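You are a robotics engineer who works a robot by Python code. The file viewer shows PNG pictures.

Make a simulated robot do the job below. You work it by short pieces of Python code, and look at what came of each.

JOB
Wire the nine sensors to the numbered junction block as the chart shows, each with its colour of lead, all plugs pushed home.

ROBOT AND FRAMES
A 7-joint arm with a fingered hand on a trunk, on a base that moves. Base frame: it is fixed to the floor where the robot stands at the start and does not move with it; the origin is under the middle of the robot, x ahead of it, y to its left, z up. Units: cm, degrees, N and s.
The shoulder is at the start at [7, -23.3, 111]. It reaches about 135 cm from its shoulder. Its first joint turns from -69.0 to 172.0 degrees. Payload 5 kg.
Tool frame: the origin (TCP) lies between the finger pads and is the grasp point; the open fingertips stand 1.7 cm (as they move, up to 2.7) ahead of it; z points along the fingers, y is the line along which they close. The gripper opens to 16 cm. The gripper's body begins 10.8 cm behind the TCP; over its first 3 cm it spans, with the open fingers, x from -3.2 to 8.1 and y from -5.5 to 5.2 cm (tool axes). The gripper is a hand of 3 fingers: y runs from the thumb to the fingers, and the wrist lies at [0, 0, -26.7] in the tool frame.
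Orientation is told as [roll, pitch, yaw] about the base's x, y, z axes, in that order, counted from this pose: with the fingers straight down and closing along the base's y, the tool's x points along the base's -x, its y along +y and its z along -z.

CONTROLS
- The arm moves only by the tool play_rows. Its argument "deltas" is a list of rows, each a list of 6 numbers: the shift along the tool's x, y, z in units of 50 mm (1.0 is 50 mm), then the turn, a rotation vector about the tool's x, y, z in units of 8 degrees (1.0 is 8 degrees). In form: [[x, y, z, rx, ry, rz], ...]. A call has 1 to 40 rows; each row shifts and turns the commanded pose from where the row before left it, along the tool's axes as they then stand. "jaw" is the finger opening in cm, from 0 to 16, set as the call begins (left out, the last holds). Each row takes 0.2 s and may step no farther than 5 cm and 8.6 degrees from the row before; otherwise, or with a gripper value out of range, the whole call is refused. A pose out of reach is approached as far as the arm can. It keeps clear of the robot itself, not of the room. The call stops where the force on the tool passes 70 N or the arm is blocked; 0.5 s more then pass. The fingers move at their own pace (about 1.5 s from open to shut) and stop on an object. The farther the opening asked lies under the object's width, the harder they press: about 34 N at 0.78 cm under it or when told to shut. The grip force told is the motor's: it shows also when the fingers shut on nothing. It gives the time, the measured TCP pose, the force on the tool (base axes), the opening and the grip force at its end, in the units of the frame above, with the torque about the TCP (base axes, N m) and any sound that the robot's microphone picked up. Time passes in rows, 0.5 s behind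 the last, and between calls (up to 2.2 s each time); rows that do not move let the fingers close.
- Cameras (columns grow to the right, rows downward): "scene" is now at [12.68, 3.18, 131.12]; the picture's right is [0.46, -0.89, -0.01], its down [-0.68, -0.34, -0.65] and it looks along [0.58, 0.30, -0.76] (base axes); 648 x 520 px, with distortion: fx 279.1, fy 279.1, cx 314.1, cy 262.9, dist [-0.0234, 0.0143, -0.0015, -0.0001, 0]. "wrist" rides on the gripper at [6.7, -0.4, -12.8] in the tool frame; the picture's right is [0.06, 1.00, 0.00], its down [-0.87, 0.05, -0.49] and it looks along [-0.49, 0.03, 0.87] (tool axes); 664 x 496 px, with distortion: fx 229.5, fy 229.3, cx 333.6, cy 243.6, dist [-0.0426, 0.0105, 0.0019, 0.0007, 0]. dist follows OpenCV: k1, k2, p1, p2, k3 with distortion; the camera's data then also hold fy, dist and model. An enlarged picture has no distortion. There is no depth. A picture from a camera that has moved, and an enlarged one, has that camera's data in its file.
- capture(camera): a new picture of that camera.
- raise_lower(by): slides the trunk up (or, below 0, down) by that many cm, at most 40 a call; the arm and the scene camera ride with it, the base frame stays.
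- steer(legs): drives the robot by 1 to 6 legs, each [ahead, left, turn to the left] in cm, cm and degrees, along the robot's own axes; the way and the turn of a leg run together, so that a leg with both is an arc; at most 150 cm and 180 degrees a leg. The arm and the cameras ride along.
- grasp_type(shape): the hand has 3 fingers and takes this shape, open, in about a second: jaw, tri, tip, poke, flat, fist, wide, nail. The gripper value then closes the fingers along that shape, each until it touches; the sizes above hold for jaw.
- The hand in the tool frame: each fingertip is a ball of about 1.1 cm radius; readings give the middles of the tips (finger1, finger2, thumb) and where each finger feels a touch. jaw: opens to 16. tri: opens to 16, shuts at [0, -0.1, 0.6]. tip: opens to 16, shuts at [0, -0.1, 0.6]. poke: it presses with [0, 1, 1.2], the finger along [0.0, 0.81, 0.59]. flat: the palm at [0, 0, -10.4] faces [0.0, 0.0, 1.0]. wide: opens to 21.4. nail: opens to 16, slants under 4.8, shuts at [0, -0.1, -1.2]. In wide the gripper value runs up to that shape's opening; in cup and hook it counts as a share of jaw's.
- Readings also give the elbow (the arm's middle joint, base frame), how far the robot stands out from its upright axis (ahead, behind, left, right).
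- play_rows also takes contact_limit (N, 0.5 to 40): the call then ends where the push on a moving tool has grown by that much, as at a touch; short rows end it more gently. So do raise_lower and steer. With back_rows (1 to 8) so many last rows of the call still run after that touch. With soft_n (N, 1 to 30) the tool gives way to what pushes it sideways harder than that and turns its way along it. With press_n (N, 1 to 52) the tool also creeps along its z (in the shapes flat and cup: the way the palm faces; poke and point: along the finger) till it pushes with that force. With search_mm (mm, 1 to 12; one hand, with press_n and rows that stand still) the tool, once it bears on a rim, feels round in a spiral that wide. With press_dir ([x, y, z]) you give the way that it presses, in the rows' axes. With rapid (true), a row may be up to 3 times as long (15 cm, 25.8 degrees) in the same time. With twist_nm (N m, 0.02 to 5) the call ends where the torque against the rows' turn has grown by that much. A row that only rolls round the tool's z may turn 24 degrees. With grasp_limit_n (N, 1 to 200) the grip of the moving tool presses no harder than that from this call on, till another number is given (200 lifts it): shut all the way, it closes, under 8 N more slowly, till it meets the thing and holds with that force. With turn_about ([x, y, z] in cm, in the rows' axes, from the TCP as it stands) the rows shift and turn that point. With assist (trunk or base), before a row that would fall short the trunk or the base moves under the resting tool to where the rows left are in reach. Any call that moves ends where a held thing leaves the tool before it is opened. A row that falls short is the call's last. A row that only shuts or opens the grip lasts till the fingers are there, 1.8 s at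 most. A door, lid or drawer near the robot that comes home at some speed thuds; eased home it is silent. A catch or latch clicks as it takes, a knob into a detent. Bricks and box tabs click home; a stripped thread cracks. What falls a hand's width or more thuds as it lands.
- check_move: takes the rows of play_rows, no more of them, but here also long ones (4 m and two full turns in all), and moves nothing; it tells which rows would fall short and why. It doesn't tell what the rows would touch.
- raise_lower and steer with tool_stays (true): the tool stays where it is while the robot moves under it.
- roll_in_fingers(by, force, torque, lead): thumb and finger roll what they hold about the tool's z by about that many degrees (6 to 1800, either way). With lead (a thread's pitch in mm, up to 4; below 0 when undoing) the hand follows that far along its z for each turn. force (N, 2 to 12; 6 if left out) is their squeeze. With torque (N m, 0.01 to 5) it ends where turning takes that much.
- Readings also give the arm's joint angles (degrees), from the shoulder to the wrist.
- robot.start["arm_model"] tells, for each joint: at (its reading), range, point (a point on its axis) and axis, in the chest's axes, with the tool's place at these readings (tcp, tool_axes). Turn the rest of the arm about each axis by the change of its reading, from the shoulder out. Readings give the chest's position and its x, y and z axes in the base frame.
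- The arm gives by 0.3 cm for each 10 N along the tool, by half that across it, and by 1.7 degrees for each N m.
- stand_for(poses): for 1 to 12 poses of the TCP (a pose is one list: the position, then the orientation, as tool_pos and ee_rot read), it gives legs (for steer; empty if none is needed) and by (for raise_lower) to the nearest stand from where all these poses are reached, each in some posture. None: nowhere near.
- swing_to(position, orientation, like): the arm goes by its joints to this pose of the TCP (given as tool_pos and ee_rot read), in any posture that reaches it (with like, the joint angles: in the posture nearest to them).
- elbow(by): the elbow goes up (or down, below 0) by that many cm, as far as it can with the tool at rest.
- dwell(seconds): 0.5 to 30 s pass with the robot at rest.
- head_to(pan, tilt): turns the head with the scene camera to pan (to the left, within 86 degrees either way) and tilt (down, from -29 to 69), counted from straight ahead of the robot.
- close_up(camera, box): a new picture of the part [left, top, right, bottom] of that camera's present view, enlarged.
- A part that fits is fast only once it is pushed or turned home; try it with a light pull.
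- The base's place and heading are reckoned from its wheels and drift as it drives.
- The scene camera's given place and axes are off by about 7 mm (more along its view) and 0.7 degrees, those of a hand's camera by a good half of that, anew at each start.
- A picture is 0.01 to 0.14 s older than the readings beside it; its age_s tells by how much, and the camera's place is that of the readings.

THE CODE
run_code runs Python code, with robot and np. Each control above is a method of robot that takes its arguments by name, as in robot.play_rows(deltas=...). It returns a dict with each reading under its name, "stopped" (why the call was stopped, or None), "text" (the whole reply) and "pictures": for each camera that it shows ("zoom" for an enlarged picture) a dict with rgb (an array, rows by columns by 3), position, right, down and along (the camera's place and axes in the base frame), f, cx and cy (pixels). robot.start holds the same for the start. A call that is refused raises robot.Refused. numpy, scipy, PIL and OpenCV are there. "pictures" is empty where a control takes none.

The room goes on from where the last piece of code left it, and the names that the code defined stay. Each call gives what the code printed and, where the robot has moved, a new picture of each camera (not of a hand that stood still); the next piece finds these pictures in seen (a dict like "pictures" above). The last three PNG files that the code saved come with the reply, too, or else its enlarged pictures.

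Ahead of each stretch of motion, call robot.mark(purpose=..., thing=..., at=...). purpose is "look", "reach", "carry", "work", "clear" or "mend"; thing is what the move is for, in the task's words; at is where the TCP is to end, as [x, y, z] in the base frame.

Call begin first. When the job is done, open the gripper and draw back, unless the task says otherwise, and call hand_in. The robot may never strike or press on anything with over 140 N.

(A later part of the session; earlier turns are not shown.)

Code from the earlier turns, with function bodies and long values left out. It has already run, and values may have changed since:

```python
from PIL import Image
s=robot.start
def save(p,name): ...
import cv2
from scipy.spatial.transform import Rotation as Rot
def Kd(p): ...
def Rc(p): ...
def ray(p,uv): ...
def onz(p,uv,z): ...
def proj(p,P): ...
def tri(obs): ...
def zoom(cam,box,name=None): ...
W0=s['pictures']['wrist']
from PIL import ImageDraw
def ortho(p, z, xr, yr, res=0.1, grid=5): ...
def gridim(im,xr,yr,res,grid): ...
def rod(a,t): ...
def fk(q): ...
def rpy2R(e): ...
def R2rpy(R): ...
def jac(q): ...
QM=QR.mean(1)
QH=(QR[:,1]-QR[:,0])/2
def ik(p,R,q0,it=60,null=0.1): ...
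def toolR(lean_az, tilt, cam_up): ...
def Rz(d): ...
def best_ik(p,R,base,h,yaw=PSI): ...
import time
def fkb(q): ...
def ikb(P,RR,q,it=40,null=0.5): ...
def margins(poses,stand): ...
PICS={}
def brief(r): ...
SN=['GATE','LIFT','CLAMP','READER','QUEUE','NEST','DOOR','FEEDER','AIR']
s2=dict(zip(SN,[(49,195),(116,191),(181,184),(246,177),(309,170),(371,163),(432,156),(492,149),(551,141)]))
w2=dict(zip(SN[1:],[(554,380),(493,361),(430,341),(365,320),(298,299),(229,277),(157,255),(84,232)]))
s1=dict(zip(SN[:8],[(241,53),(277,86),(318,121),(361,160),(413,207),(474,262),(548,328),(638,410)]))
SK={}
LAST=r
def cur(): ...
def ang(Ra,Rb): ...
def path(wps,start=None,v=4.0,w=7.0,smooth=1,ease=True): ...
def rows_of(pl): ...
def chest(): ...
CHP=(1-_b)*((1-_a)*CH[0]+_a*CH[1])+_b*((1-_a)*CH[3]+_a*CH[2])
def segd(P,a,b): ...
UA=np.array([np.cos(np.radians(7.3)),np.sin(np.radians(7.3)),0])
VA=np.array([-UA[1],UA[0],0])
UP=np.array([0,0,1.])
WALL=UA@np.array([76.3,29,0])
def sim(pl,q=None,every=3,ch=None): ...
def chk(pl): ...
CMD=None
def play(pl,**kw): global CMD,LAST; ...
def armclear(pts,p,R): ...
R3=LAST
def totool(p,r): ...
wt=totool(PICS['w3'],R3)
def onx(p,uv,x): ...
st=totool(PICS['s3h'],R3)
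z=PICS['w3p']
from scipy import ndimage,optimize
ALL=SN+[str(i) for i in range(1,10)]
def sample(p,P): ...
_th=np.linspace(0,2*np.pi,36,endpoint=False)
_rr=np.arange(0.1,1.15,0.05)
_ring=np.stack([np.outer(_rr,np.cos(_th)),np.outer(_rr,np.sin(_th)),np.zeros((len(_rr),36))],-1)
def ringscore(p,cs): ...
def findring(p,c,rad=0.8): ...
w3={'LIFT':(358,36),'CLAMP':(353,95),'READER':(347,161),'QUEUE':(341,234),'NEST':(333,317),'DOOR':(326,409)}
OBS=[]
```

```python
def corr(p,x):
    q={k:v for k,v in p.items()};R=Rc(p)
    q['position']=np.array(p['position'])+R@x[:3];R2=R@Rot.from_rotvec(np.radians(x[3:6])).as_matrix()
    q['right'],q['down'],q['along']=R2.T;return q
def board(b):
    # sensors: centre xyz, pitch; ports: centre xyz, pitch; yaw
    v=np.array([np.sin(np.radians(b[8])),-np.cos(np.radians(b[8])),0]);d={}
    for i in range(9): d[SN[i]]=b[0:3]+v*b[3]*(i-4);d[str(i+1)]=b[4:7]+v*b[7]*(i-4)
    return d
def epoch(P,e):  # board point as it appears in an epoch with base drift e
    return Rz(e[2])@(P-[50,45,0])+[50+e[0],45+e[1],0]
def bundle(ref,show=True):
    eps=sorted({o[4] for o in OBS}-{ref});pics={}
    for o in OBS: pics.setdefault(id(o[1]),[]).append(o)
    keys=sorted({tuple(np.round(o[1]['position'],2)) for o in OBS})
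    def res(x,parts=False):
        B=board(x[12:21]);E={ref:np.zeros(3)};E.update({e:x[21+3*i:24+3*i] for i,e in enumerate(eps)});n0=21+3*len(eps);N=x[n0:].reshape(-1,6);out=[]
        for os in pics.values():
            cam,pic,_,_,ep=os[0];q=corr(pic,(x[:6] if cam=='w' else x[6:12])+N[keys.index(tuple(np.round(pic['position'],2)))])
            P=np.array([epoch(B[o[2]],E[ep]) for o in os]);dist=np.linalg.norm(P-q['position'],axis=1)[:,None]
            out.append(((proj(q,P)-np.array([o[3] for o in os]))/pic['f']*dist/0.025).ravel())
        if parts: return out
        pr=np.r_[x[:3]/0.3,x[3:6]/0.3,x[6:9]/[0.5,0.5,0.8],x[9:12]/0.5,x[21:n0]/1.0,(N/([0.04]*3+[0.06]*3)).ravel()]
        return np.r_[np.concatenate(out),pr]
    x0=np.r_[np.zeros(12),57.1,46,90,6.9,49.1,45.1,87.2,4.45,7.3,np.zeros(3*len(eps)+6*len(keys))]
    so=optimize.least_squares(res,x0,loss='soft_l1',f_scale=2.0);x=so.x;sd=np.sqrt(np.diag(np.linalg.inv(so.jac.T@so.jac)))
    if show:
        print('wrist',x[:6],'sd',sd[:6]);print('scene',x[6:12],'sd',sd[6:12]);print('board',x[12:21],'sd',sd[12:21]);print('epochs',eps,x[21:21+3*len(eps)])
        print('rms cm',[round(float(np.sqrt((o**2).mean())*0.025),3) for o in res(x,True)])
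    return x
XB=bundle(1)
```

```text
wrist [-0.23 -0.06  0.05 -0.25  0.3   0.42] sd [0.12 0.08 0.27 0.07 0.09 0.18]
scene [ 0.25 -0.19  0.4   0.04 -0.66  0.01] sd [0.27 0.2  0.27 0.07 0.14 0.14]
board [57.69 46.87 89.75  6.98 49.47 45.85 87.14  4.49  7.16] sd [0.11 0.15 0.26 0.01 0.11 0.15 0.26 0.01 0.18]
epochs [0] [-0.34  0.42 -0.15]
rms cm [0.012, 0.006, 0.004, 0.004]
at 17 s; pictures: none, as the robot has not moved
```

```python
def bundle(ref,show=True):
    eps=sorted({o[4] for o in OBS}-{ref});pics={}
    for o in OBS: pics.setdefault(id(o[1]),[]).append(o)
    keys=sorted({tuple(np.round(o[1]['position'],2)) for o in OBS})
    def res(x,parts=False):
        B=board(x[12:21]);E={ref:np.zeros(3)};E.update({e:x[21+3*i:24+3*i] for i,e in enumerate(eps)});n0=21+3*len(eps);N=x[n0:].reshape(-1,6);out=[]
        for os in pics.values():
            cam,pic,_,_,ep=os[0];q=corr(pic,(x[:6] if cam=='w' else x[6:12])+N[keys.index(tuple(np.round(pic['position'],2)))])
            P=np.array([epoch(B[o[2]],E[ep]) for o in os]);dist=np.linalg.norm(P-q['position'],axis=1)[:,None]
            out.append(((proj(q,P)-np.array([o[3] for o in os]))/pic['f']*dist/0.01).ravel())
        if parts: return out,N
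        pr=np.r_[x[:3]/0.3,x[3:6]/0.3,x[6:9]/[0.5,0.5,0.8],x[9:12]/0.5,x[21:n0]/1.0,(N/([0.05]*3+[0.08]*3)).ravel(),(x[15]-7)/0.002,(x[19]-4.5)/0.002]
        return np.r_[np.concatenate(out),pr]
    x0=np.r_[np.zeros(12),57.1,46,90,7,49.1,45.1,87.2,4.5,7.3,np.zeros(3*len(eps)+6*len(keys))]
    so=optimize.least_squares(res,x0,loss='soft_l1',f_scale=2.0);x=so.x;sd=np.sqrt(np.diag(np.linalg.inv(so.jac.T@so.jac)))
    if show:
        print('wrist',x[:6],'sd',sd[:6]);print('scene',x[6:12],'sd',sd[6:12]);print('board',x[12:21],'sd',sd[12:21]);print('epochs',eps,x[21:21+3*len(eps)])
        o_,N=res(x,True);print('rms cm',[round(float(np.sqrt((o**2).mean())*0.01),3) for o in o_]);print('per view max',np.abs(N).max(0))
    return x
XB=bundle(1);SK=board(XB[12:21])
def cw(p): return corr(p,XB[:6])
def cs(p): return corr(p,XB[6:12])
print(LAST['pictures'].keys())
print(tri([(cw(PICS['w3p']),(399,121)),(cw(PICS['w2z']),(174,332)),(cs(PICS['s2z']),(431,133))]))
print(tri([(cw(PICS['w3s']),(260,18)),(cs(PICS['s2z']),(18,313))]))
def draw(p,name,pts=(),balls=(),lines=()):
    I=Image.fromarray(np.asarray(p['rgb']).astype(np.uint8)).convert('RGB');D=ImageDraw.Draw(I)
    for P in pts:
        u,v=proj(p,P)[0];D.line([u-4,v,u+4,v],fill=(255,0,255));D.line([u,v-4,u,v+4],fill=(255,0,255))
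    for P,r_ in balls:
        P=np.array(P,float);d=P-p['position'];d/=np.linalg.norm(d);a=np.cross(d,p['right']);a/=np.linalg.norm(a);b=np.cross(d,a)
        uv=proj(p,[P+r_*(np.cos(t)*a+np.sin(t)*b) for t in np.linspace(0,2*np.pi,40)]);D.line([tuple(x) for x in uv],fill=(0,255,0))
    for L_ in lines: D.line([tuple(x) for x in proj(p,L_)],fill=(255,0,255))
    I.save(name)
def tipsW(r=None):
    r=r or LAST;return np.array(r['fingertips'])@rpy2R(r['ee_rot']).T+np.array(r['tool_pos'])
zz=zoom('wrist',[250,170,420,297]);draw(cw(zz),'a.png',balls=[(t,1.1) for t in tipsW()])
draw(cs(PICS['s3h']),'b.png',balls=[(t,1.1) for t in tipsW()])
```

```text
wrist [-0.21 -0.06  0.03 -0.25  0.31  0.48] sd [0.1  0.08 0.26 0.07 0.08 0.16]
scene [ 0.18 -0.09  0.25  0.04 -0.64  0.05] sd [0.22 0.18 0.23 0.07 0.12 0.14]
board [57.73 46.97 89.65  7.   49.48 45.96 87.04  4.5   7.09] sd [0.11 0.12 0.25 0.   0.11 0.12 0.25 0.   0.15]
epochs [0] [-0.29  0.21 -0.12]
rms cm [0.013, 0.005, 0.004, 0.005]
per view max [0.01 0.02 0.05 0.01 0.04 0.02]
dict_keys([])
(array([69.  , 32.09, 84.43]), [0.04, 0.066, 0.056])
(array([42.57, 77.  , 84.64]), [0.072, 0.072])
at 17 s; pictures: a.png, b.png
```

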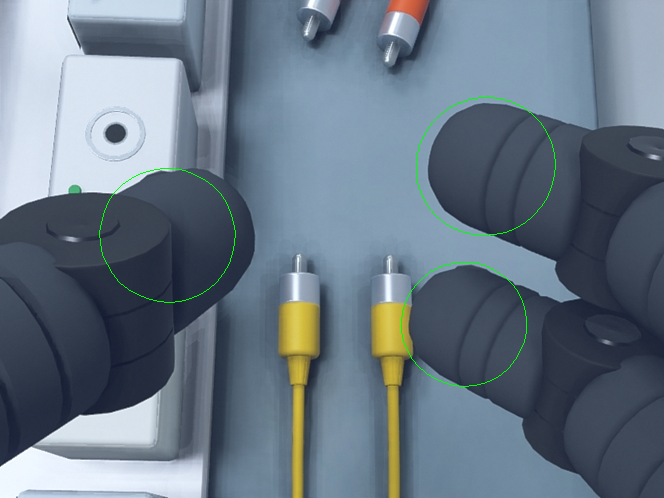

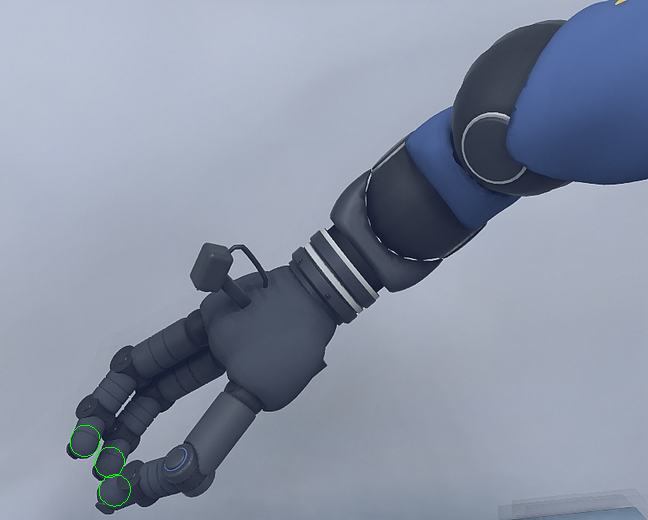

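```python
CT=[]  # samples of the reported wrist camera pose in the tool frame
def addct(w,r):
    t_=totool(w,r);CT.append(np.r_[t_['position'],Rot.from_matrix(Rc(t_)).as_rotvec()])
addct(W0,s);addct(PICS['w3'],R3);addct(PICS['w2'],dict(tool_pos=[43.12,18.53,145.29],ee_rot=[0,0.1,22.3]));addct(seen['wrist'] if False else W0,dict(tool_pos=[57.16,-48.58,117.48],ee_rot=[0.1,0.2,0]));CT.pop()
print(np.array(CT))
def ctmean():
    m=np.mean(CT,0);n=len(CT);p=m[:3];p=(p*n/0.1**2+np.array([6.7,-0.4,-12.8])/0.03**2)/(n/0.1**2+1/0.03**2)
    return p,Rot.from_rotvec(m[3:]).as_matrix()
def toolpose(w):
    p,R=ctmean();Rw=Rc(w);U_,_,V_=np.linalg.svd(Rw);Rt=U_@V_@R.T
    return np.array(w['position'])-Rt@p,Rt
PD=dict(r=0.75,col=1.05,L=3.0,pin=1.0,pr=0.23,rel=1.0)
def plug_edges(p,F,a,D=None):
    D=D or PD;F=np.array(F,float);a=np.array(a,float);a=a/np.linalg.norm(a)
    c=np.array(p['position'])-F;cs_=-c@a;cr=c-(c@a)*a;d=np.linalg.norm(cr);e1=cr/d;e2=np.cross(a,e1);P=[];T=[]
    def sil(s0,s1,r0,r1,n):
        for sg in (1,-1):
            for t in np.linspace(0,1,n):
                r=r0+(r1-r0)*t;ca=r/d;P.append(F-a*(s0+(s1-s0)*t)+r*(ca*e1+sg*np.sqrt(1-ca*ca)*e2));T.append(a)
    def arc(s0,r,t0,t1,n):
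        for t in np.radians(np.linspace(t0,t1,n)):
            P.append(F-a*s0+r*(np.cos(t)*e1+np.sin(t)*e2));T.append(-np.sin(t)*e1+np.cos(t)*e2)
    sil(0.1,D['col']-0.05,D['r'],D['r'],6);sil(D['col']+0.1,D['L']-0.3,D['r'],D['r'],12)
    k=abs(cs_)/d
    sil(-0.75,-min(0.6,0.1+(0.75*k if cs_>0 else 0)),D['pr'],D['pr'],4)
    sil(D['L']+0.35,D['L']+D['rel']-0.1,0.36,0.28,4)
    arc(D['col'],D['r'],-70,70,12)
    arc(0.02,D['r']-0.01,-70,70,10)
    v=c/np.linalg.norm(c);u1=a-(a@v)*v;u1/=np.linalg.norm(u1)
    for t in np.radians([-50,-25,0,25,50]):
        P.append(F+a*(D['pin']-D['pr'])+D['pr']*(np.cos(t)*u1+np.sin(t)*e2));T.append(-np.sin(t)*u1+np.cos(t)*e2)
    P=np.array(P);T=np.array(T);uv=proj(p,P);t=proj(p,P+0.01*T)-uv;t/=np.linalg.norm(t,axis=1)[:,None]+1e-12
    return uv,np.stack([-t[:,1],t[:,0]],1)
def edge_score(p,F,a,sig,D=None):
    pxcm=p['f']/np.linalg.norm(np.array(F)-p['position']);sp=max(0.7,round(sig*pxcm*2)/2);ch=p.setdefault('_b',{})
    if sp not in ch: ch[sp]=cv2.GaussianBlur(np.asarray(p['rgb'],np.float32),(0,0),sp)
    uv,n=plug_edges(p,F,a,D);q=np.r_[uv+n*sp*0.7,uv-n*sp*0.7];im=ch[sp]
    v=np.stack([ndimage.map_coordinates(im[...,k],[q[:,1],q[:,0]],order=1,mode='nearest') for k in range(3)],1);m=len(uv)
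    g=np.linalg.norm(v[:m]-v[m:],axis=1);return np.mean(g/(g+40))
def fitplug(pics,F,a,flat=False,sigs=(0.12,0.06,0.025),prior=None,D=None):
    F=np.array(F,float);a=np.array(a,float);a/=np.linalg.norm(a)
    for sig in sigs:
        b1=np.cross(a,UP if abs(a[2])<0.9 else [1,0,0]);b1/=np.linalg.norm(b1);b2=np.cross(a,b1)
        def un(x):
            if flat: aa=a+b1*x[2]/1.5;dm=a*x[0]+b1*x[1]
            else: aa=a+b1*x[2]/1.5+b2*x[4]/1.5;dm=a*x[0]+b1*x[1]+b2*x[3]
            aa=aa/np.linalg.norm(aa);return F-a*1.2+dm+aa*1.2,aa
        def f(x):
            F_,a_=un(x);return -sum(edge_score(p,F_,a_,sig,D) for p in pics)+(prior(F_,a_) if prior else 0)
        n=3 if flat else 5
        so=optimize.minimize(f,np.zeros(n),method='Nelder-Mead',options=dict(initial_simplex=np.vstack([np.zeros(n),np.eye(n)*sig*1.2]),xatol=2e-3,fatol=1e-5,maxfev=500))
        F,a=un(so.x)
    return F,a,-so.fun
def drawfit(p,fits,name=None,balls=()):
    I=Image.fromarray(np.asarray(p['rgb']).astype(np.uint8)).convert('RGB');D=ImageDraw.Draw(I)
    for F,a in fits:
        for u,v in plug_edges(p,F,a)[0]: D.ellipse([u-1,v-1,u+1,v+1],fill=(255,0,255))
    for P,r_ in balls:
        P=np.array(P,float);d=P-p['position'];d/=np.linalg.norm(d);a=np.cross(d,p['right']);a/=np.linalg.norm(a);b=np.cross(d,a)
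        D.line([tuple(x) for x in proj(p,[P+r_*(np.cos(t)*a+np.sin(t)*b) for t in np.linspace(0,2*np.pi,40)])],fill=(0,255,0))
    if name: I.save(name)
    return I
def azv(az): return np.array([np.cos(np.radians(az)),np.sin(np.radians(az)),0])
def azof(a): return np.degrees(np.arctan2(a[1],a[0]))
ZA=84.45
pz=cw(PICS['w3p']);fits=[]
for uv in ((399,158),(256,158)):
    F,a,sc=fitplug([pz],onz(pz,uv,ZA),azv(99),flat=True);print(F,azof(a),sc);fits.append((F,a))
    F2,a2,sc=fitplug([pz,cw(PICS['w2z']),cs(PICS['s2z'])],F,a,sigs=(0.06,0.03));print('  3d',F2,a2,sc)
drawfit(pz,fits,'a.png')
for k in ('r','col','pin','pr'):
    vs=PD[k]+np.linspace(-0.15,0.15,31);print(k,vs[np.argmax([edge_score(pz,*fits[1],0.02,dict(PD,**{k:v})) for v in vs])])
```

```text
[[  6.7   -0.44 -12.69  -0.41  -0.39   1.47]
 [  6.57  -0.28 -12.78  -0.41  -0.39   1.47]
 [  6.55  -0.42 -12.74  -0.41  -0.39   1.47]]
[69.18 31.12 84.45] 97.54121106708337 0.3310755789279938
  3d [69.19 31.15 84.32] [-0.12  0.99 -0.03] 1.2308287620544434
[65.83 30.68 84.45] 97.44428561794362 0.3567427098751068
  3d [65.83 30.68 84.33] [-0.13  0.99 -0.04] 1.059440016746521
r 0.74
col 1.09
pin 0.93
pr 0.13
at 17 s; pictures: a.png
```

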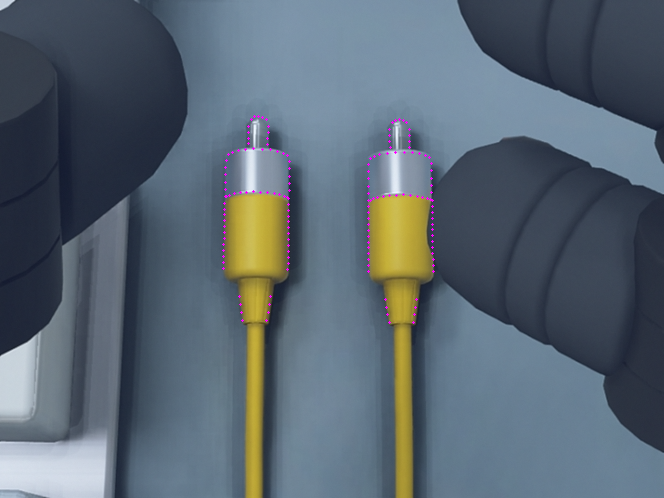

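```python
PD.update(r=0.745,col=1.08,pin=0.95,pr=0.22)
ZT=83.62;ZA=ZT+0.75;PHI=23.9;CC=np.array([-0.76,-0.03,0.55])
def handsph(o):
    y=1.1+o/2;S=[]
    for x,sg in ((1.5,1),(-1.5,1),(0,-1)):
        J=[np.array([x,sg*y,0.55]),np.array([x,sg*(y+1.4),-1.7]),np.array([x,sg*(y*0.8+3.45),-5.4]),np.array([x,sg*3.6,-11.5])];rr=[1.1,1.3,1.55,1.45]
        for i in range(3):
            for t in np.linspace(0,1,4)[:-1]: S.append(np.r_[J[i]+(J[i+1]-J[i])*t,rr[i] if t==0 else min(rr[i],rr[i+1])])
    for x in (-1.2,1.2):
        for y_ in (-3.2,0,3.2):
            for z in (-12.7,-15): S.append([x,y_,z,2.4])
    S+=[[6.7,-0.4,-13.2,2.0],[4.5,-0.4,-14,1.2],[0,0,-19,3.5],[0,0,-23,4.5],[0,0,-26.7,5]]
    return np.array(S,float)
def boxd(P,c,h):
    q=np.abs(np.stack([(P-c)@UA,(P-c)@VA,P[:,2]-c[2]],1))-h;return np.linalg.norm(np.maximum(q,0),axis=1)+np.minimum(q.max(1),0)
DONE={}
def handclear(p,R,o,skip=None):
    S=handsph(o);P=S[:,:3]@R.T+p;r=S[:,3];out={}
    out['table']=(P[:,2]-ZT-r).min();out['wall']=(WALL+0.6-P@UA-r).min()
    out['sens']=min((boxd(P,SK[k]-[0,0,3],np.array([2.15,2.8,3]))-r).min() for k in SN)
    out['block']=(boxd(P,SK['5']-UA*1.55-[0,0,1.7],np.array([3.3,21.3,1.7]))-r).min()
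    out['chart']=(np.linalg.norm(P[:,None]-CHP[None],axis=2).min(1)-r).min()
    pl_=[k for k in DONE if k!=skip]
    if pl_: out['plugs']=min(min((np.linalg.norm(P-SK[k]-[0,0,h],axis=1)-r-rr).min() for h,rr in ((0.7,0.75),(1.5,0.75),(2.4,0.8),(3.7,0.35))) for k in pl_)
    return {k:round(float(v),2) for k,v in out.items()}
def grasp_pose(F,az,t=55,sp=2.7,lat=0,dz=0,skew=0):
    a=azv(az);Re=toolR(az+180+skew,t,True);R=Re@Rz(-PHI)
    c=np.array([F[0],F[1],ZT+1.1+dz])-a*sp+Re[:,1]*lat
    return c-R@CC,R
def state():
    global NOW
    w=robot.capture(camera='wrist')['pictures']['wrist'];NOW=w;return toolpose(w)
def cur(): return state()
def play(pl,**kw):
    global LAST,CMD
    r=robot.play_rows(deltas=rows_of(pl),**kw);LAST=r;CMD=pl[-1]
    p,R=state();addct(NOW,r)
    print('t',r['time'],'stop',r['stopped'],'pos',p,'err',p-pl[-1][0],'ang %.1f'%ang(R,pl[-1][1]),'F',r['ft_force'],'open',r['opening'],'grip',r['grip_force'],'q',r['joint angles'],'elb',r['elbow'])
    ex=[l for l in r['text'].split('\n') if l.split(':')[0] not in ('time','tool_pos','ee_rot','ft_force','opening','grip_force','shape','joint angles','elbow','trunk travel left (down, up)','robot x, y, heading','stands out','chest position','chest axes','head pan, tilt')]
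    print('   ',' | '.join(ex))
    return r
F1=np.array([69.17,31.14,ZA]);AZ1=98.3
g=grasp_pose(F1,AZ1,lat=0.4,skew=-1.5);print(g[0],g[1][:,1],handclear(*g,1.8))
pre=grasp_pose(F1,AZ1,lat=0.4,skew=-1.5,dz=4)
pl=path([pre]);print([handclear(p,R,2.5)['wall'] for p,R in pl]);sim(pl+[g],every=2);chk(pl+[g]);
```

```text
[69.68 28.44 85.61] [0.88 0.34 0.33] {'table': -0.08, 'wall': 0.49, 'sens': 1.24, 'block': 10.59, 'chart': 25.98}
[3.53, 3.13, 2.26, 1.42, 0.62, 0.24]
0 [ 66.8  26.  102.2] [-63. 118.  32.  84. -20.  47. 148.] e0.0 elb [ 30. -13. 149.] ([41.7, 26.6, 27.8, 26.5], 9.9)
2 [67.9 26.9 97.5] [-66. 121.  28.  81.  -3.  49. 146.] e4.2 elb [ 32. -10. 148.] ([40.3, 24.1, 25.7, 27.8], 8.4)
4 [69.3 28.1 91.2] [-66. 126.  22.  74.  23.  51. 148.] e21.8 elb [ 35.  -7. 149.] ([40.9, 26.2, 28.3, 30.5], 4.3)
6 [69.7 28.4 85.6] [-66. 128.  18.  71.  35.  49. 151.] e34.0 elb [ 36.  -5. 150.] ([41.2, 27.6, 30.0, 31.8], 2.8)
would fall short: row 3, 4, 5, 6 (row 3: joint 1 at its end (1 is at the shoulder); short by 2.0 cm and 4.0 degrees; another posture of the arm reaches the last pose; with assist the robot looks for a place from which the rows are in reach)
fingertips at the last pose, as now bent (base frame): [[71.1, 30.7, 87.3], [72.6, 29.3, 85.1], [67.4, 28.2, 84.5]]
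at 17 s; pictures: scene, wrist
```

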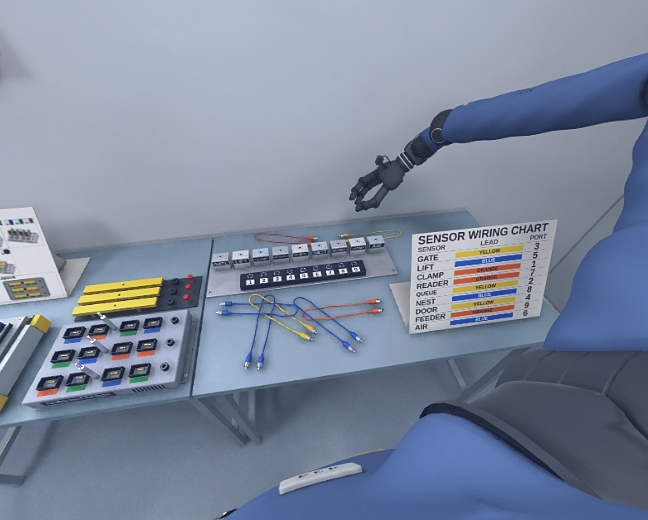

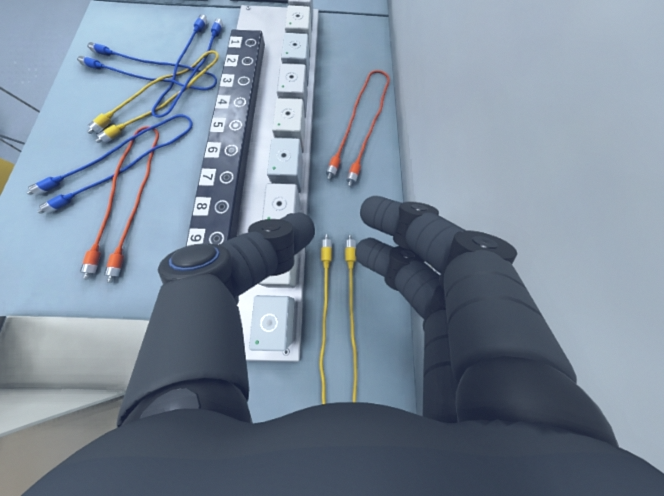

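```python
def ins_pose(k,lean=187,h=0,a_t=None,F_t=None,t=55,sp=2.7):
    """tool pose that puts the held plug upright with its collar face h over socket k"""
    if a_t is None:
        M=np.array([np.cos(np.radians(PHI)),np.sin(np.radians(PHI)),0]);tt=np.radians(t)
        a_t=np.cos(tt)*M+np.sin(tt)*np.array([0,0,1.]);F_t=CC+a_t*sp-0.35*(np.sin(tt)*M-np.cos(tt)*np.array([0,0,1.]))
    b=np.array([0,0,-1.])+a_t*a_t[2];b/=np.linalg.norm(b);l=azv(lean)
    R=np.array([-UP,l,np.cross(-UP,l)]).T@np.array([a_t,b,np.cross(a_t,b)])
    return SK[k]+UP*h-R@F_t,R
SE=np.array([[-30,125,15,100,-40,0,e] for e in (-60,100)],float)
PL=dict(blueA=([17.5,58,0],178),blueB=([35.5,70,0],90),yelF=([26,43,0],-125),blueC=([23,30,0],-138),orF=([35,22,0],-88),orB=([66,41.5,0],-90),yelB=([69,31,0],97),yelR=([62.5,-3,0],97),orR=([56,-2,0],90))
poses=[grasp_pose(*v) for v in PL.values()]+[ins_pose(k) for k in ('GATE','QUEUE','AIR','1','5','9')]
print(list(PL))
for st in [(-28.5,41.9,22.3,h) for h in (20,10,0,-10)]+[(-30,70,22,5),(-30,70,7,5),(-35,80,7,0),(-40,60,22,0),(-10,20,15,15),(-10,20,15,30)]:
    m,q,pts=margins(poses,st);print(st,m.round(0),'q2',q[:,1].round(0).min(),'q7',q[:,6].round(0).max(),q[:,6].round(0).min())
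m,q,pts=margins(poses,(-28.5,41.9,22.3,5));print(q.round(0))
```

```text
['blueA', 'blueB', 'yelF', 'blueC', 'orF', 'orB', 'yelB', 'yelR', 'orR']
(-28.5, 41.9, 22.3, 20) [-21. -13. -32. -16. -19. -54. -21.   3.  17. -37.   2.  24. -26.   0.  15.] q2 67.0 q7 151.0 -168.0
(-28.5, 41.9, 22.3, 10) [-10.  -1. -24.  -6. -16. -49.  -1.  11.  40. -30.   6.  23. -17.   5.  11.] q2 96.0 q7 154.0 -44.0
(-28.5, 41.9, 22.3, 0) [ -2.   8. -22.  -7. -17. -48.   9.  26.  34. -27.   7.  23. -13.   6.  10.] q2 100.0 q7 161.0 -47.0
(-28.5, 41.9, 22.3, -10) [  0.  15. -25. -11. -19. -51.  16.  28.  33. -26.   7.  25. -12.   7.  12.] q2 106.0 q7 169.0 -51.0
(-30, 70, 22, 5) [ 13.  15.  -5.   2.   1. -19.   0. -50. -12.   6.  20.  33.   8.  10.  20.] q2 102.0 q7 136.0 -54.0
(-30, 70, 7, 5) [ -2.  11. -19.  -9. -11. -43. -25. -64. -21.  -9.  15.  31.   2.  16.  25.] q2 113.0 q7 143.0 -54.0
(-35, 80, 7, 0) [ -3.  19. -18. -11.  -3. -38. -24. -62. -42.   2.  20.  31.  12.  25.  37.] q2 110.0 q7 141.0 -67.0
(-40, 60, 22, 0) [  3.  19. -18.  -8.  -6. -39. -18. -57. -10.  -1.  20.  34.   8.  22.  28.] q2 108.0 q7 150.0 -65.0
(-10, 20, 15, 15) [-50. -50. -57. -38. -44. -74.  -6.  18.  30. -85. -43.   0. -76. -49. -23.] q2 83.0 q7 163.0 -17.0
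(-10, 20, 15, 30) [-63. -70. -68. -51. -59. -83. -29. -13.  -4. -98. -57. -15. -94. -69. -43.] q2 116.0 q7 157.0 -11.0
[[-66. 147.  48. 111. -36.  61.  90.]
 [-62. 138.  36. 126.   5.  -6. 158.]
 [-66. 147.  46. 105. -84.  52.   7.]
 [-64. 147.  40. 115. -84.  51.  15.]
 [-61. 147.  36. 123. -84.  20. -11.]
 [-66. 147.  30.  70. -84.  25. -45.]
 [-61. 121.  25.  79.   5.  58. 141.]
 [-46. 108.   8.  64. -21.  81. 106.]
 [ -5.  97. -16.  78. -49.  65.  92.]
 [-66. 147.  70. 105. -78. -18.  78.]
 [-52. 140.  47. 120. -61. -19.  65.]
 [-26. 116.  16. 121. -50. -16.  34.]
 [-66. 147.  66. 120. -79. -21.  87.]
 [-52. 142.  46. 131. -64. -24.  76.]
 [-34. 123.  24. 134. -53. -25.  53.]]
at 17 s; pictures: none, as the robot has not moved
```

```python
SE=np.array([[-30,125,15,100,-40,0,30]],float)
poses=[grasp_pose(*v) for v in PL.values()]+[ins_pose(k) for k in ('GATE','QUEUE','AIR','1','5','9')]
res=[];t0=time.time()
for x in (-45,-35,-25,-15):
  for y in (20,35,50,65,80,95):
    for yaw in (10,25,40,55,70):
      for h in (-10,0,10,22):
        m,q,pts=margins(poses,(x,y,yaw,h));res.append(((x,y,yaw,h),m))
print(time.time()-t0)
for nm,idx in (('all',list(range(15))),('yelB+socks',[6,10,12,13]),('left',[0,1,2,3,4,9,10,11,12,13,14]),('orB',[5,10,12,14]),('right',[7,8,10,11,13,14])):
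    print(nm)
    for st,m in sorted(res,key=lambda a:-a[1][idx].min())[:6]: print('  ',st,m.round(0).astype(int))
```

```text
31.37876844406128
all
   (-35, 35, 70, 10) [ 6 14 14 22 14  0  0 20 11 21 17  8 14  7  9]
   (-35, 50, 55, 10) [24 14 10 18 13  0  0  4 26 19 17 15  9  7 13]
   (-25, 65, 40, 10) [13  6  8 13  5  0 -1 -1 18  9  8 17 -5 -1 10]
   (-25, 20, 70, 10) [20 11  9 18  9 -3 12 12  9  8 12  7 10  4 -5]
   (-35, 50, 70, -10) [17  8  4  4  2  5 21 -6 12 16 10 -2  6  6 -5]
   (-25, 35, 55, 10) [16  7  5 14  5 -6 12 26 17  5  9 10  6 -1 -4]
yelB+socks
   (-45, 50, 55, 22) [ 10  31  -2   7   6 -31  30 -51 -36  14  33  29  24  23  28]
   (-45, 35, 70, 22) [ 19  28   1  14  10 -31  22 -11   6  19  32  23  29  23  25]
   (-45, 50, 55, -10) [ 19  18  -4   1   3  -7  25 -10  11  17  23  19  20  20  17]
   (-45, 50, 55, 10) [ 28  25   6  14  13 -15  32 -28   8  22  30  22  21  19  21]
   (-45, 50, 55, 0) [26 22  2  8  8 -3 28 -9 14 20 29 20 20 19 19]
   (-45, 35, 55, 10) [ 14  28  -2   9   6 -29  43  18  35  11  31  29  17  23  22]
left
   (-45, 65, 70, 22) [ 38  14  21  26  25 -12 -20 -54 -35  27  21  19  19  21  21]
   (-45, 80, 55, 22) [ 29  13  14  21  23 -18 -20 -53 -51  28  26  29  21  24  25]
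   (-45, 65, 55, 10) [ 29  17  13  19  19  -5  -1 -37 -25  28  26  19  17  21  15]
   (-35, 95, 40, 22) [ 26  11  11  19  23 -11 -13 -47 -44  20  28  34  17  26  28]
   (-45, 50, 70, 22) [ 36  21  11  24  19 -21 -21 -35 -25  32  27  21  21  22  21]
   (-35, 80, 55, 22) [ 31  11  19  24  23  -1 -36 -60 -48  16  21  23  10  21  22]
orB
   (-35, 95, 40, 0) [ 15   3  10  13  16  12 -34 -40 -40  17  20  21  12  14  12]
   (-35, 95, 55, 22) [ 32   2  23  27  37  11 -45 -85 -65  18  20  20  17  21  18]
   (-45, 65, 70, 10) [ 28  10  21  25  24  10 -19 -45 -29  25  11  11  15   8  12]
   (-45, 95, 55, 10) [ 26   0  23  27  27  10 -20 -73 -77  23  16  24  14  12  15]
   (-35, 95, 40, -10) [  5   0   3   6   9   9 -12 -74 -29  19  19  19  14  14  12]
   (-45, 95, 40, -10) [  2   0   3   7  12   9 -36 -47 -36  27  25  28  24  20  19]
right
   (-45, 20, 70, 10) [ 19  32   0  14   9 -25  11  28  19  15  30  23  20  26  21]
   (-45, 35, 55, 10) [ 14  28  -2   9   6 -29  43  18  35  11  31  29  17  23  22]
   (-45, 35, 40, 0) [  6  15 -23  -7  -9 -51   4  22  24  -5  17  33   4  18  26]
   (-45, 35, 55, 0) [ 23  26  -6   4   2 -26  30  16  32  11  27  26  16  22  22]
   (-45, 35, 40, -10) [  6  21 -30 -16 -14 -53  14  18  30  -6  16  28   4  16  25]
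   (-45, 20, 70, 0) [ 31  29  -5   7   4 -21   1  28  15  14  25  21  18  24  21]
at 17 s; pictures: none, as the robot has not moved
```

```python
poses=[grasp_pose([69,31,0],97),grasp_pose([61,-3,0],97),grasp_pose([56.2,-1.5,0],90),grasp_pose([52.9,-1.5,0],90)]+[ins_pose(k,lean=200) for k in ('QUEUE','2','DOOR','4','FEEDER','9')]
print([handclear(*poses[i],1.8) for i in (1,2,3)])
res=[]
for x in (-45,-35,-25,-15):
  for y in (5,15,25,35,45):
    for yaw in (25,40,55,70):
      for h in (0,10,20):
        st=(x,y,yaw,h);m,q,pts=margins(poses,st)
        if m.min()>0:
            c=[min(armclear(pts[i]@Rz(yaw).T+[x,y,111+h],*poses[i])[0]) for i in (1,2,3)];res.append((st,m,c,q[2]))
for a in sorted(res,key=lambda a:-a[2][1])[:12]: print(a[0],a[1].round(0).astype(int),a[2],a[3].round(0))
```

```text
[{'table': -0.08, 'wall': 13.38, 'sens': 19.13, 'block': 28.99, 'chart': 14.57}, {'table': -0.08, 'wall': 18.82, 'sens': 17.72, 'block': 26.68, 'chart': 7.86}, {'table': -0.08, 'wall': 22.09, 'sens': 18.39, 'block': 26.26, 'chart': 5.07}]
(-35, 5, 55, 0) [33  4  8  9 13  2 23  9 27 18] [9.8, 7.1, 5.6] [-56.  59.  77.  98. -76.  30. 107.]
(-35, 5, 55, 10) [19 10 13 13 13  2 24  8 27 19] [9.4, 7.1, 5.9] [-52.  56.  66.  95. -71.  28. 101.]
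(-25, 5, 70, 20) [24  3  6  6 22  6 16 12 14  7] [9.4, 7.0, 6.1] [-60.  29.  74. 101. -73.  25.  92.]
(-35, 5, 70, 20) [26  3  7  7 25  8 28 16 25 17] [7.5, 6.1, 5.5] [-59.  40.  72.  87. -73.  28.  88.]
(-25, 15, 55, 10) [26  1  5  4 17  3 13  9 11  2] [8.1, 6.0, 5.0] [-61.  45.  76. 102. -76.  31.  96.]
(-25, 15, 55, 20) [35  6  9  8 13  0 15  5 14  6] [8.1, 6.0, 5.3] [-57.  43.  65.  97. -72.  29.  88.]
(-45, 5, 55, 0) [12  0  8  8 14  5 24 11 29 27] [6.4, 5.9, 5.0] [-53.  68.  71.  81. -76.  33.  99.]
(-35, 15, 55, 10) [42  3  6  6 21  8 25 15 23 14] [5.9, 5.1, 4.5] [-60.  55.  72.  88. -76.  34.  91.]
(-35, 15, 55, 20) [11  9 11 10 14  2 27  8 26 17] [6.4, 5.0, 4.6] [-55.  54.  60.  83. -71.  33.  85.]
(-45, 5, 70, 20) [34  3  8  8 24  9 38 17 38 29] [5.4, 4.6, 4.5] [-58.  51.  68.  70. -73.  34.  83.]
(-25, 15, 70, 20) [19 17 12 11 17 12 11 12 11  3] [8.2, 3.7, 3.2] [  60.  128. -135.   98.   29.   47.  131.]
(-45, 15, 55, 10) [ 6  0  8  8 21 11 34 18 36 26] [3.5, 3.5, 3.5] [-57.  66.  65.  70. -76.  39.  84.]
at 17 s; pictures: none, as the robot has not moved
```

```python
def leg_to(x,y,yaw):
    x0,y0,h0=LAST['robot x, y, heading'];d=yaw-h0;v=Rz(-(h0+d/2))@[x-x0,y-y0,0];k=np.sinc(np.radians(d/2)/np.pi)
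    return [float(v[0]/k),float(v[1]/k),float(d)]
def head_at(P):
    global LAST
    x0,y0,h0=LAST['robot x, y, heading'];c=np.array([x0,y0,LAST['chest position'][2]+21])+Rz(h0)@[5,0,0];d=np.array(P)-c
    LAST=robot.head_to(pan=float(np.clip(azof(d)-h0,-86,86)),tilt=float(np.degrees(np.arctan2(-d[2],np.hypot(d[0],d[1])))))
robot.mark(purpose='reach',thing='yellow lead behind the sensors, first plug',at=[69.7,28.4,85.6])
LAST=robot.raise_lower(by=-22,tool_stays=True);brief(LAST)
if not LAST['stopped']:
    LAST=robot.steer(legs=[leg_to(-41,50,48)],tool_stays=True);brief(LAST)
    head_at([52,42,90]);print(LAST['text'])
```

```text
{'time': 20.5, 'stopped': None, 'tool_pos': [66.76, 26.1, 102.27], 'ee_rot': [-0.4, 44.8, -84.2], 'ft_force': [0.8, -0.4, 0.0], 'opening': 2.97, 'grip_force': 0.0, 'joint angles': [-41.8, 117.9, 32.0, 86.7, -37.9, 54.1, 148.5], 'robot x, y, heading': [-28.52, 41.91, 22.3]}
{'time': 25.0, 'stopped': None, 'tool_pos': [66.77, 26.51, 102.35], 'ee_rot': [-0.2, 45.2, -84.0], 'ft_force': [0.7, 0.5, -0.9], 'opening': 2.97, 'grip_force': 0.1, 'joint angles': [5.8, 106.3, -19.8, 58.7, -73.4, 65.0, 107.6], 'robot x, y, heading': [-40.67, 50.03, 48.3]}
time: 26.4
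tool_pos: [66.75, 26.51, 102.4]
ee_rot: [-0.3, 45.0, -84.0]
ft_force: [0.1, 0.6, 0.1]
torque: [0.01, 0.0, 0.03]
opening: 2.97
grip_force: 0.0
shape: tip
fingertips: [[1.43, 2.47, 0.59], [-1.56, 2.54, 0.63], [0.0, -2.6, 0.45]]
joint angles: [5.8, 106.3, -19.9, 58.8, -73.5, 65.0, 107.6]
elbow: [22.91, 4.96, 131.61]
trunk travel left (down, up): [-55.6, 38.4]
robot x, y, heading: [-40.66, 50.02, 48.3]
stands out: [59.6, 28.0, 28.0, 116.6]
chest position: [-40.02, 49.36, 116.6]
chest axes: [[0.6655, 0.7464, -0.0019], [-0.7464, 0.6655, 0.0075], [0.0069, -0.0036, 1.0]]
head pan, tilt: [-55.7, 27.8]
at 26 s; pictures: scene, wrist
```

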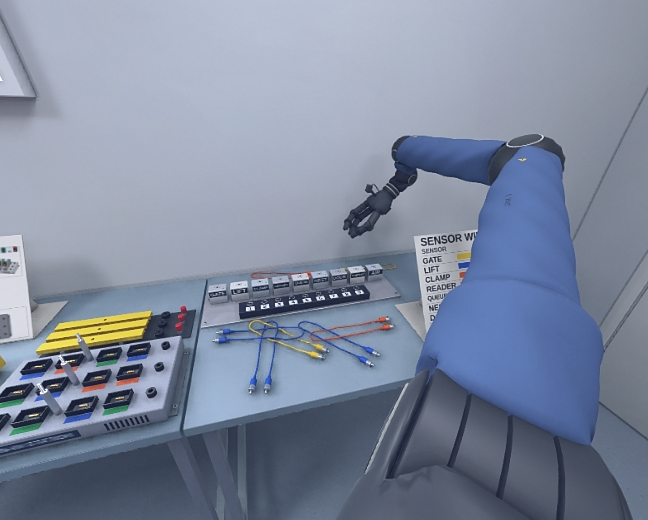

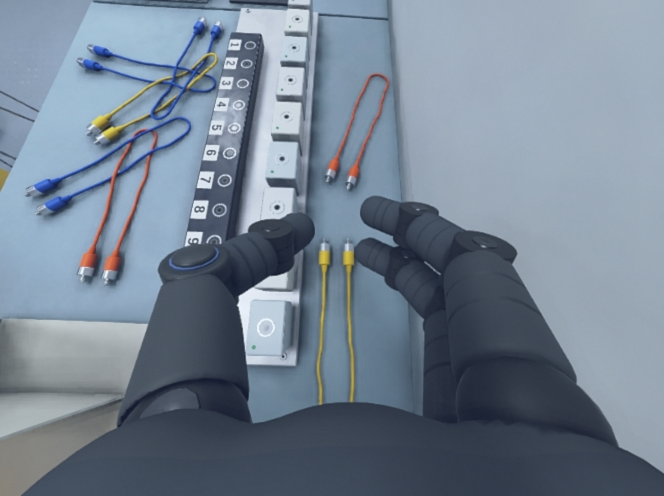

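```python
EP=2
def zoom_at(cam,P,half=None,mag=None):
    """enlarged picture round base-frame points P"""
    base=robot.capture(camera=cam)['pictures'][cam];uv=proj((cw if cam=='wrist' else cs)(base),P);H,W=base['rgb'].shape[:2]
    lo=uv.min(0);hi=uv.max(0);c=(lo+hi)/2;w=max(hi[0]-lo[0]+24,(hi[1]-lo[1]+24)*W/H,W/(mag or 6));h=w*H/W
    w=min(w,W);h=min(h,H);c=np.clip(c,[w/2,h/2],[W-w/2,H-h/2])
    return zoom(cam,[c[0]-w/2,c[1]-h/2,c[0]+w/2,c[1]+h/2])
def see_sockets(cam,names,rad=0.7,add=True,tol=0.12):
    pic=zoom_at(cam,[SK[k] for k in names]);pc=(cw if cam=='wrist' else cs)(pic);out=[]
    for k in names:
        c,u,sc=findring(pc,SK[k],rad);out.append((k,c-SK[k],u,sc))
    med=np.median([o[1] for o in out],0);ok=[o for o in out if o[3]>1500 and np.linalg.norm(o[1]-med)<tol]
    print(cam,[(o[0],o[1][:2].round(2).tolist(),int(o[3])) for o in out],'kept',len(ok))
    if add:
        for o in ok: OBS.append((cam[0],pic,o[0],o[2],EP))
    return pic
SK0=dict(SK)
see_sockets('wrist',['LIFT','CLAMP','READER','QUEUE','NEST','DOOR','AIR','1','2','3','4','5','6','7','8'],tol=0.25)
see_sockets('scene',ALL,rad=1.0,tol=0.4)
XB=bundle(EP);SK=board(XB[12:21])
UA=azv(XB[20]);VA=azv(XB[20]+90);DSH=SK['QUEUE']-SK0['QUEUE'];print(DSH)
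ZT=SK['5'][2]-3.42;ZA=ZT+0.75;WALL=UA@SK['QUEUE']+16.0
pz=cw(zoom_at('wrist',[[67.5,29,ZA]]));fits=[]
for F0 in ([69.18,31.12,ZA],[65.83,30.68,ZA]):
    F,a,sc=fitplug([pz],np.array(F0)+DSH*[1,1,0],azv(98),flat=True);print(F,azof(a),sc);fits.append((F,a))
drawfit(pz,fits,'a.png')
F1=fits[0][0];AZ1=98.3
g=grasp_pose(F1,AZ1,lat=0.4,skew=-1.5);pre=grasp_pose(F1,AZ1,lat=0.4,skew=-1.5,dz=4)
print(handclear(*g,1.8),'table edge',UA@onz(cw(seen['wrist']),(399,140),ZT)-WALL,UA@onz(cw(seen['wrist']),(411,340),ZT)-WALL)
pl=path([pre]);sim(pl+[g],every=2);chk(pl+[g]);
```

```text
wrist [('LIFT', [0.02, 0.33], 2858), ('CLAMP', [0.01, 0.29], 3116), ('READER', [0.01, 0.25], 3760), ('QUEUE', [0.0, 0.21], 3729), ('NEST', [0.0, 0.17], 3122), ('DOOR', [0.0, 0.13], 4624), ('AIR', [-0.01, 0.06], 587), ('1', [0.0, 0.28], 2498), ('2', [-0.01, 0.27], 2696), ('3', [-0.02, 0.25], 2854), ('4', [-0.01, 0.22], 1985), ('5', [-0.02, 0.2], 2238), ('6', [-0.02, 0.18], 3268), ('7', [-0.03, 0.16], 5504), ('8', [-0.02, 0.13], 5199)] kept 14
scene [('GATE', [0.16, -0.23], 3390), ('LIFT', [0.14, -0.23], 4773), ('CLAMP', [0.13, -0.22], 3795), ('READER', [0.11, -0.22], 2902), ('QUEUE', [0.1, -0.22], 4187), ('NEST', [0.09, -0.22], 3206), ('DOOR', [0.08, -0.23], 2413), ('FEEDER', [0.06, -0.22], 3598), ('AIR', [0.05, -0.23], 2623), ('1', [0.14, -0.21], 3406), ('2', [0.14, -0.21], 3025), ('3', [0.13, -0.2], 2723), ('4', [0.12, -0.2], 3443), ('5', [0.11, -0.2], 2796), ('6', [0.1, -0.2], 2642), ('7', [0.09, -0.2], 1950), ('8', [0.08, -0.2], 1944), ('9', [0.07, -0.2], 2035)] kept 18
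wrist [-0.24 -0.02 -0.15 -0.26  0.3   0.52] sd [0.09 0.07 0.21 0.05 0.06 0.13]
scene [ 0.14 -0.24  0.05  0.05 -0.64  0.07] sd [0.19 0.16 0.17 0.06 0.1  0.09]
board [57.77 46.92 89.88  7.   49.53 45.92 87.26  4.5   6.98] sd [0.11 0.11 0.2  0.   0.11 0.11 0.2  0.   0.12]
epochs [0, 1] [-0.38  0.2  -0.03 -0.04 -0.02  0.06]
rms cm [0.013, 0.005, 0.004, 0.004, 0.005, 0.003]
per view max [0.02 0.05 0.07 0.02 0.06 0.04]
[ 0.04 -0.05  0.23]
[69.23 31.17 84.59] 97.1280600710132 0.4213215410709381
[65.86 30.7  84.59] 97.35154943596754 0.4011412262916565
{'table': -0.08, 'wall': 0.19, 'sens': 1.31, 'block': 10.7, 'chart': 25.98} table edge 2.2187203280480645 2.034666836675015
0 [ 67.   26.6 102.3] [  3. 107. -21.  59. -68.  68. 111.] e0.0 elb [ 24.   5. 132.] ([29.3, 21.3, 29.1, 26.8], 9.3)
2 [68.1 27.3 97.6] [  5. 104. -25.  59. -59.  69. 107.] e0.0 elb [ 24.   4. 129.] ([26.6, 16.7, 27.4, 27.7], 8.3)
4 [69.4 28.2 91.4] [ -2. 100. -23.  56. -47.  73. 101.] e0.0 elb [ 25.   5. 124.] ([22.5, 10.6, 25.1, 29.4], 6.8)
6 [69.7 28.5 85.8] [-10.  97. -19.  55. -38.  74. 102.] e0.0 elb [ 26.   5. 121.] ([19.9, 6.3, 24.5, 31.0], 6.4)
every row is in reach
fingertips at the last pose, as now bent (base frame): [[71.0, 30.4, 87.4], [72.4, 29.0, 85.2], [67.2, 27.9, 84.6]]
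at 26 s; pictures: scene, wrist, a.png
```

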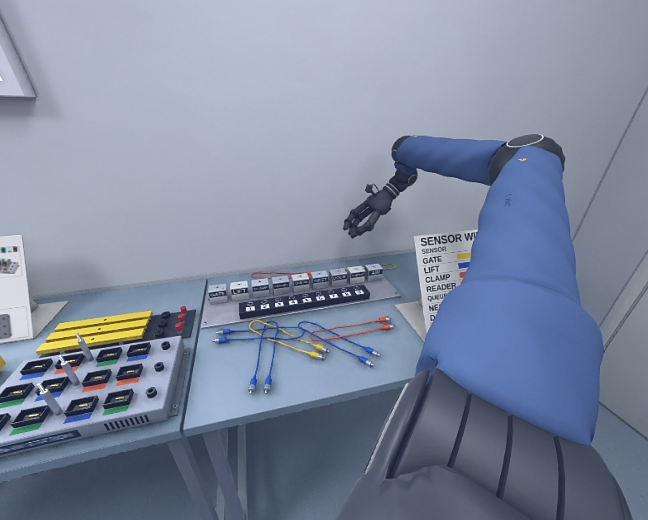

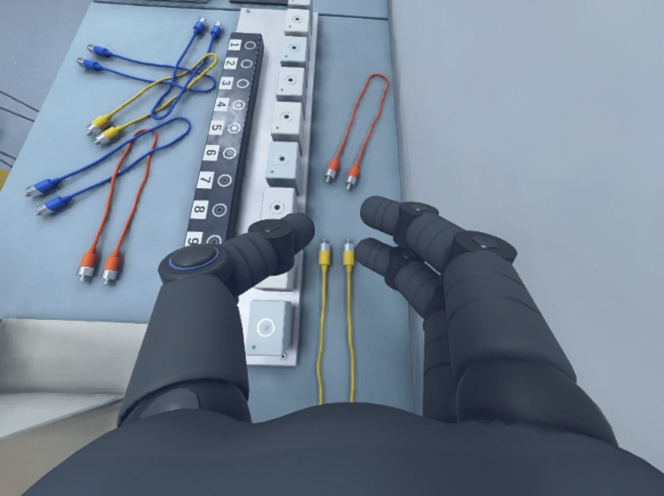

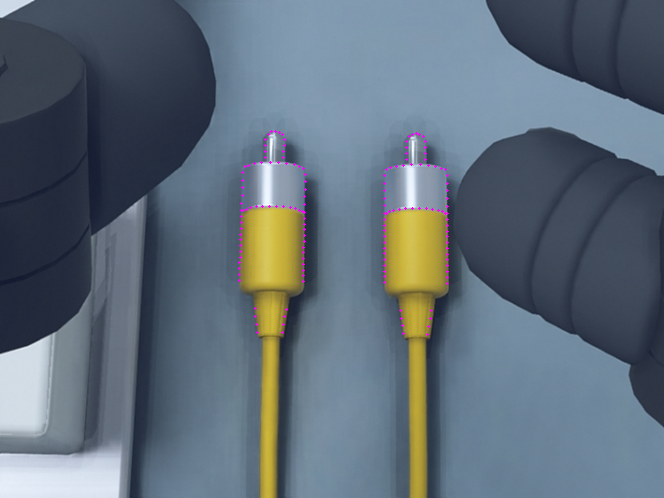

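```python
WALL=UA@SK['QUEUE']+17.0
def swivel(p,R,q,dz,ch=None):
    cp,ca=ch or chest();q=np.array(q,float);z0=(ca@fk(q)[2][3]+cp)[2]
    for _ in range(200):
        pp,RR,pts,J=jac(q);n=np.linalg.svd(J)[2][-1];e0=(ca@pts[3]+cp)[2]
        if (e0-z0)*np.sign(dz)>=abs(dz): break
        e1=(ca@fk(q+n*0.5)[2][3]+cp)[2];n=n*np.sign((e1-e0)*dz)
        qq,e,_=ikb((ca.T@(p-cp))[None],(ca.T@R)[None],(q+n*2)[None],it=3,null=0)
        if e[0]>0.2 or (QH-np.abs(qq[0]-QM)).min()<0.5: break
        q=qq[0]
    pts=fk(q)[2]@ca.T+cp;return q,pts[3],armclear(pts,p,R)
p0,R0=cur()
for dz in (4,8,12):
    q,e,c=swivel(p0,R0,LAST['joint angles'],dz);print(dz,q.round(0),e,c);sim(pl+[g],q=q,every=10)
print('chart corner',tri([(cs(seen['scene']),(414,236)),(cw(PICS['w2']),(325,141)),(cs(PICS['s2']),(412,234))]))
```

```text
4 [  7. 112. -34.  65. -44.  72. 129.] [ 21.61   4.51 135.41] ([33.2, 21.9, 28.1, 26.8], 10.3)
0 [ 67.   26.6 102.3] [  7. 111. -33.  65. -45.  72. 129.] e0.0 elb [ 22.   5. 135.] ([33.1, 21.9, 28.1, 26.8], 10.3)
6 [69.7 28.5 85.8] [ -5.  98. -27.  57. -28.  74. 111.] e0.0 elb [ 26.   5. 122.] ([20.8, 6.2, 23.5, 31.0], 7.4)
8 [  4. 117. -47.  69.   3.  74. 166.] [ 20.51   5.62 139.32] ([36.9, 20.3, 23.4, 26.8], 10.3)
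0 [ 67.   26.6 102.3] [  5. 116. -46.  69.  -3.  74. 161.] e0.0 elb [ 20.   5. 139.] ([36.7, 20.6, 23.9, 26.8], 10.3)
6 [69.7 28.5 85.8] [ -3. 100. -36.  59.  -3.  75. 131.] e0.0 elb [ 25.   5. 123.] ([21.9, 5.4, 21.9, 31.0], 7.4)
12 [  3. 117. -48.  69.  11.  74. 171.] [ 20.74   6.07 139.59] ([36.9, 19.9, 22.9, 26.8], 10.3)
0 [ 67.   26.6 102.3] [  4. 117. -47.  69.   4.  74. 166.] e0.0 elb [ 21.   6. 139.] ([36.9, 20.3, 23.4, 26.8], 10.3)
6 [69.7 28.5 85.8] [ -4. 100. -37.  59.   1.  75. 133.] e0.0 elb [ 25.   5. 123.] ([21.9, 5.3, 21.8, 31.0], 7.4)
chart corner (array([ 41.47,  15.88, 109.82]), [0.398, 0.499, 0.344])
at 26 s; pictures: none, as the robot has not moved
```

```python
def simq(pl,q=None,ch=None):
    cp,ca=ch or chest();q=np.array(LAST['joint angles'] if q is None else q,float);em=0;mm=99;cm=99;wm=99
    for p,R in pl:
        qq,e,pts=ikb((ca.T@(p-cp))[None],(ca.T@R)[None],q[None],it=8,null=0.3);q=qq[0];pts=pts[0]@ca.T+cp
        c,w=armclear(pts,p,R);em=max(em,e[0]);m=QH-np.abs(q-QM)
        if m.min()<mm: mm=m.min();mj=int(m.argmin())+1
        cm=min(cm,min(c));wm=min(wm,w)
    return q,'err %.1f margin %.0f(j%d) chart %.1f wall %.1f q %s'%(em,mm,mj,cm,wm,q.round(0))
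def up(pose,h): return (pose[0]+UP*h,pose[1])
cp,ca=chest()
for dh in (8,12,16,20):
    ch=(cp+UP*dh,ca);print('dh',dh);q,t=simq([(p0,R0)]*3,ch=ch);st=(p0,R0)
    for nm,w in (('grasp',[pre,g]),('QUEUE',[up(g,10),ins_pose('QUEUE',215,6),ins_pose('QUEUE',215)]),('grasp',[ins_pose('QUEUE',215,6),up(g,10),g]),('2',[up(g,14),ins_pose('2',215,10),ins_pose('2',215)])):
        q,t=simq(path(w,start=st),q,ch);st=w[-1];print('  ',nm,t)
```

```text
dh 8
   grasp err 0.0 margin 21(j5) chart 7.7 wall 7.4 q [-33.  94.  -6.  54. -15.  74. 117.]
   QUEUE err 0.0 margin 19(j2) chart 7.7 wall 7.4 q [ -4. 122. -35. 116. -14.  -8.  14.]
   grasp err 0.0 margin 22(j2) chart 7.9 wall 7.4 q [-36.  94.  -0.  54. -20.  74. 113.]
   2 err 0.0 margin 17(j4) chart 7.9 wall 7.4 q [-14. 112. -11. 126. -34. -24.  23.]
dh 12
   grasp err 2.1 margin 0(j1) chart 8.2 wall 7.0 q [-66.  94.  22.  52.   4.  74. 131.]
   QUEUE err 2.1 margin 0(j1) chart 8.2 wall 7.0 q [-16. 126. -35. 115.  -3. -10.  16.]
   grasp err 2.1 margin 0(j1) chart 8.2 wall 7.0 q [-66.  94.  22.  52.   4.  74. 131.]
   2 err 2.1 margin 0(j1) chart 8.2 wall 7.0 q [-25. 120. -13. 125. -19. -25.  24.]
dh 16
   grasp err 22.3 margin 0(j1) chart 12.0 wall 3.6 q [-56.  91.  19.  54.   3.  74. 128.]
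   QUEUE err 32.1 margin 0(j1) chart 10.3 wall 2.9 q [-22. 124. -33. 114.   0. -12.  15.]
   grasp err 24.6 margin 0(j1) chart 13.1 wall 3.3 q [-66.  93.  30.  54.  16.  72. 138.]
   2 err 24.0 margin 0(j1) chart 11.7 wall 3.4 q [-32. 120. -11. 123. -16. -28.  22.]
dh 20
   grasp err 22.8 margin 0(j1) chart 12.7 wall 5.3 q [-66.  90.  27.  56.  -7.  72. 118.]
   QUEUE err 42.2 margin 0(j1) chart 14.3 wall 2.5 q [-27. 122. -31. 112.   2. -14.  14.]
   grasp err 25.7 margin 0(j1) chart 10.4 wall 5.0 q [-53.  91.   5.  56.  17.  73. 137.]
   2 err 32.6 margin 0(j1) chart 11.8 wall 2.2 q [-39. 120.  -9. 121. -11. -30.  21.]
at 26 s; pictures: none, as the robot has not moved
```

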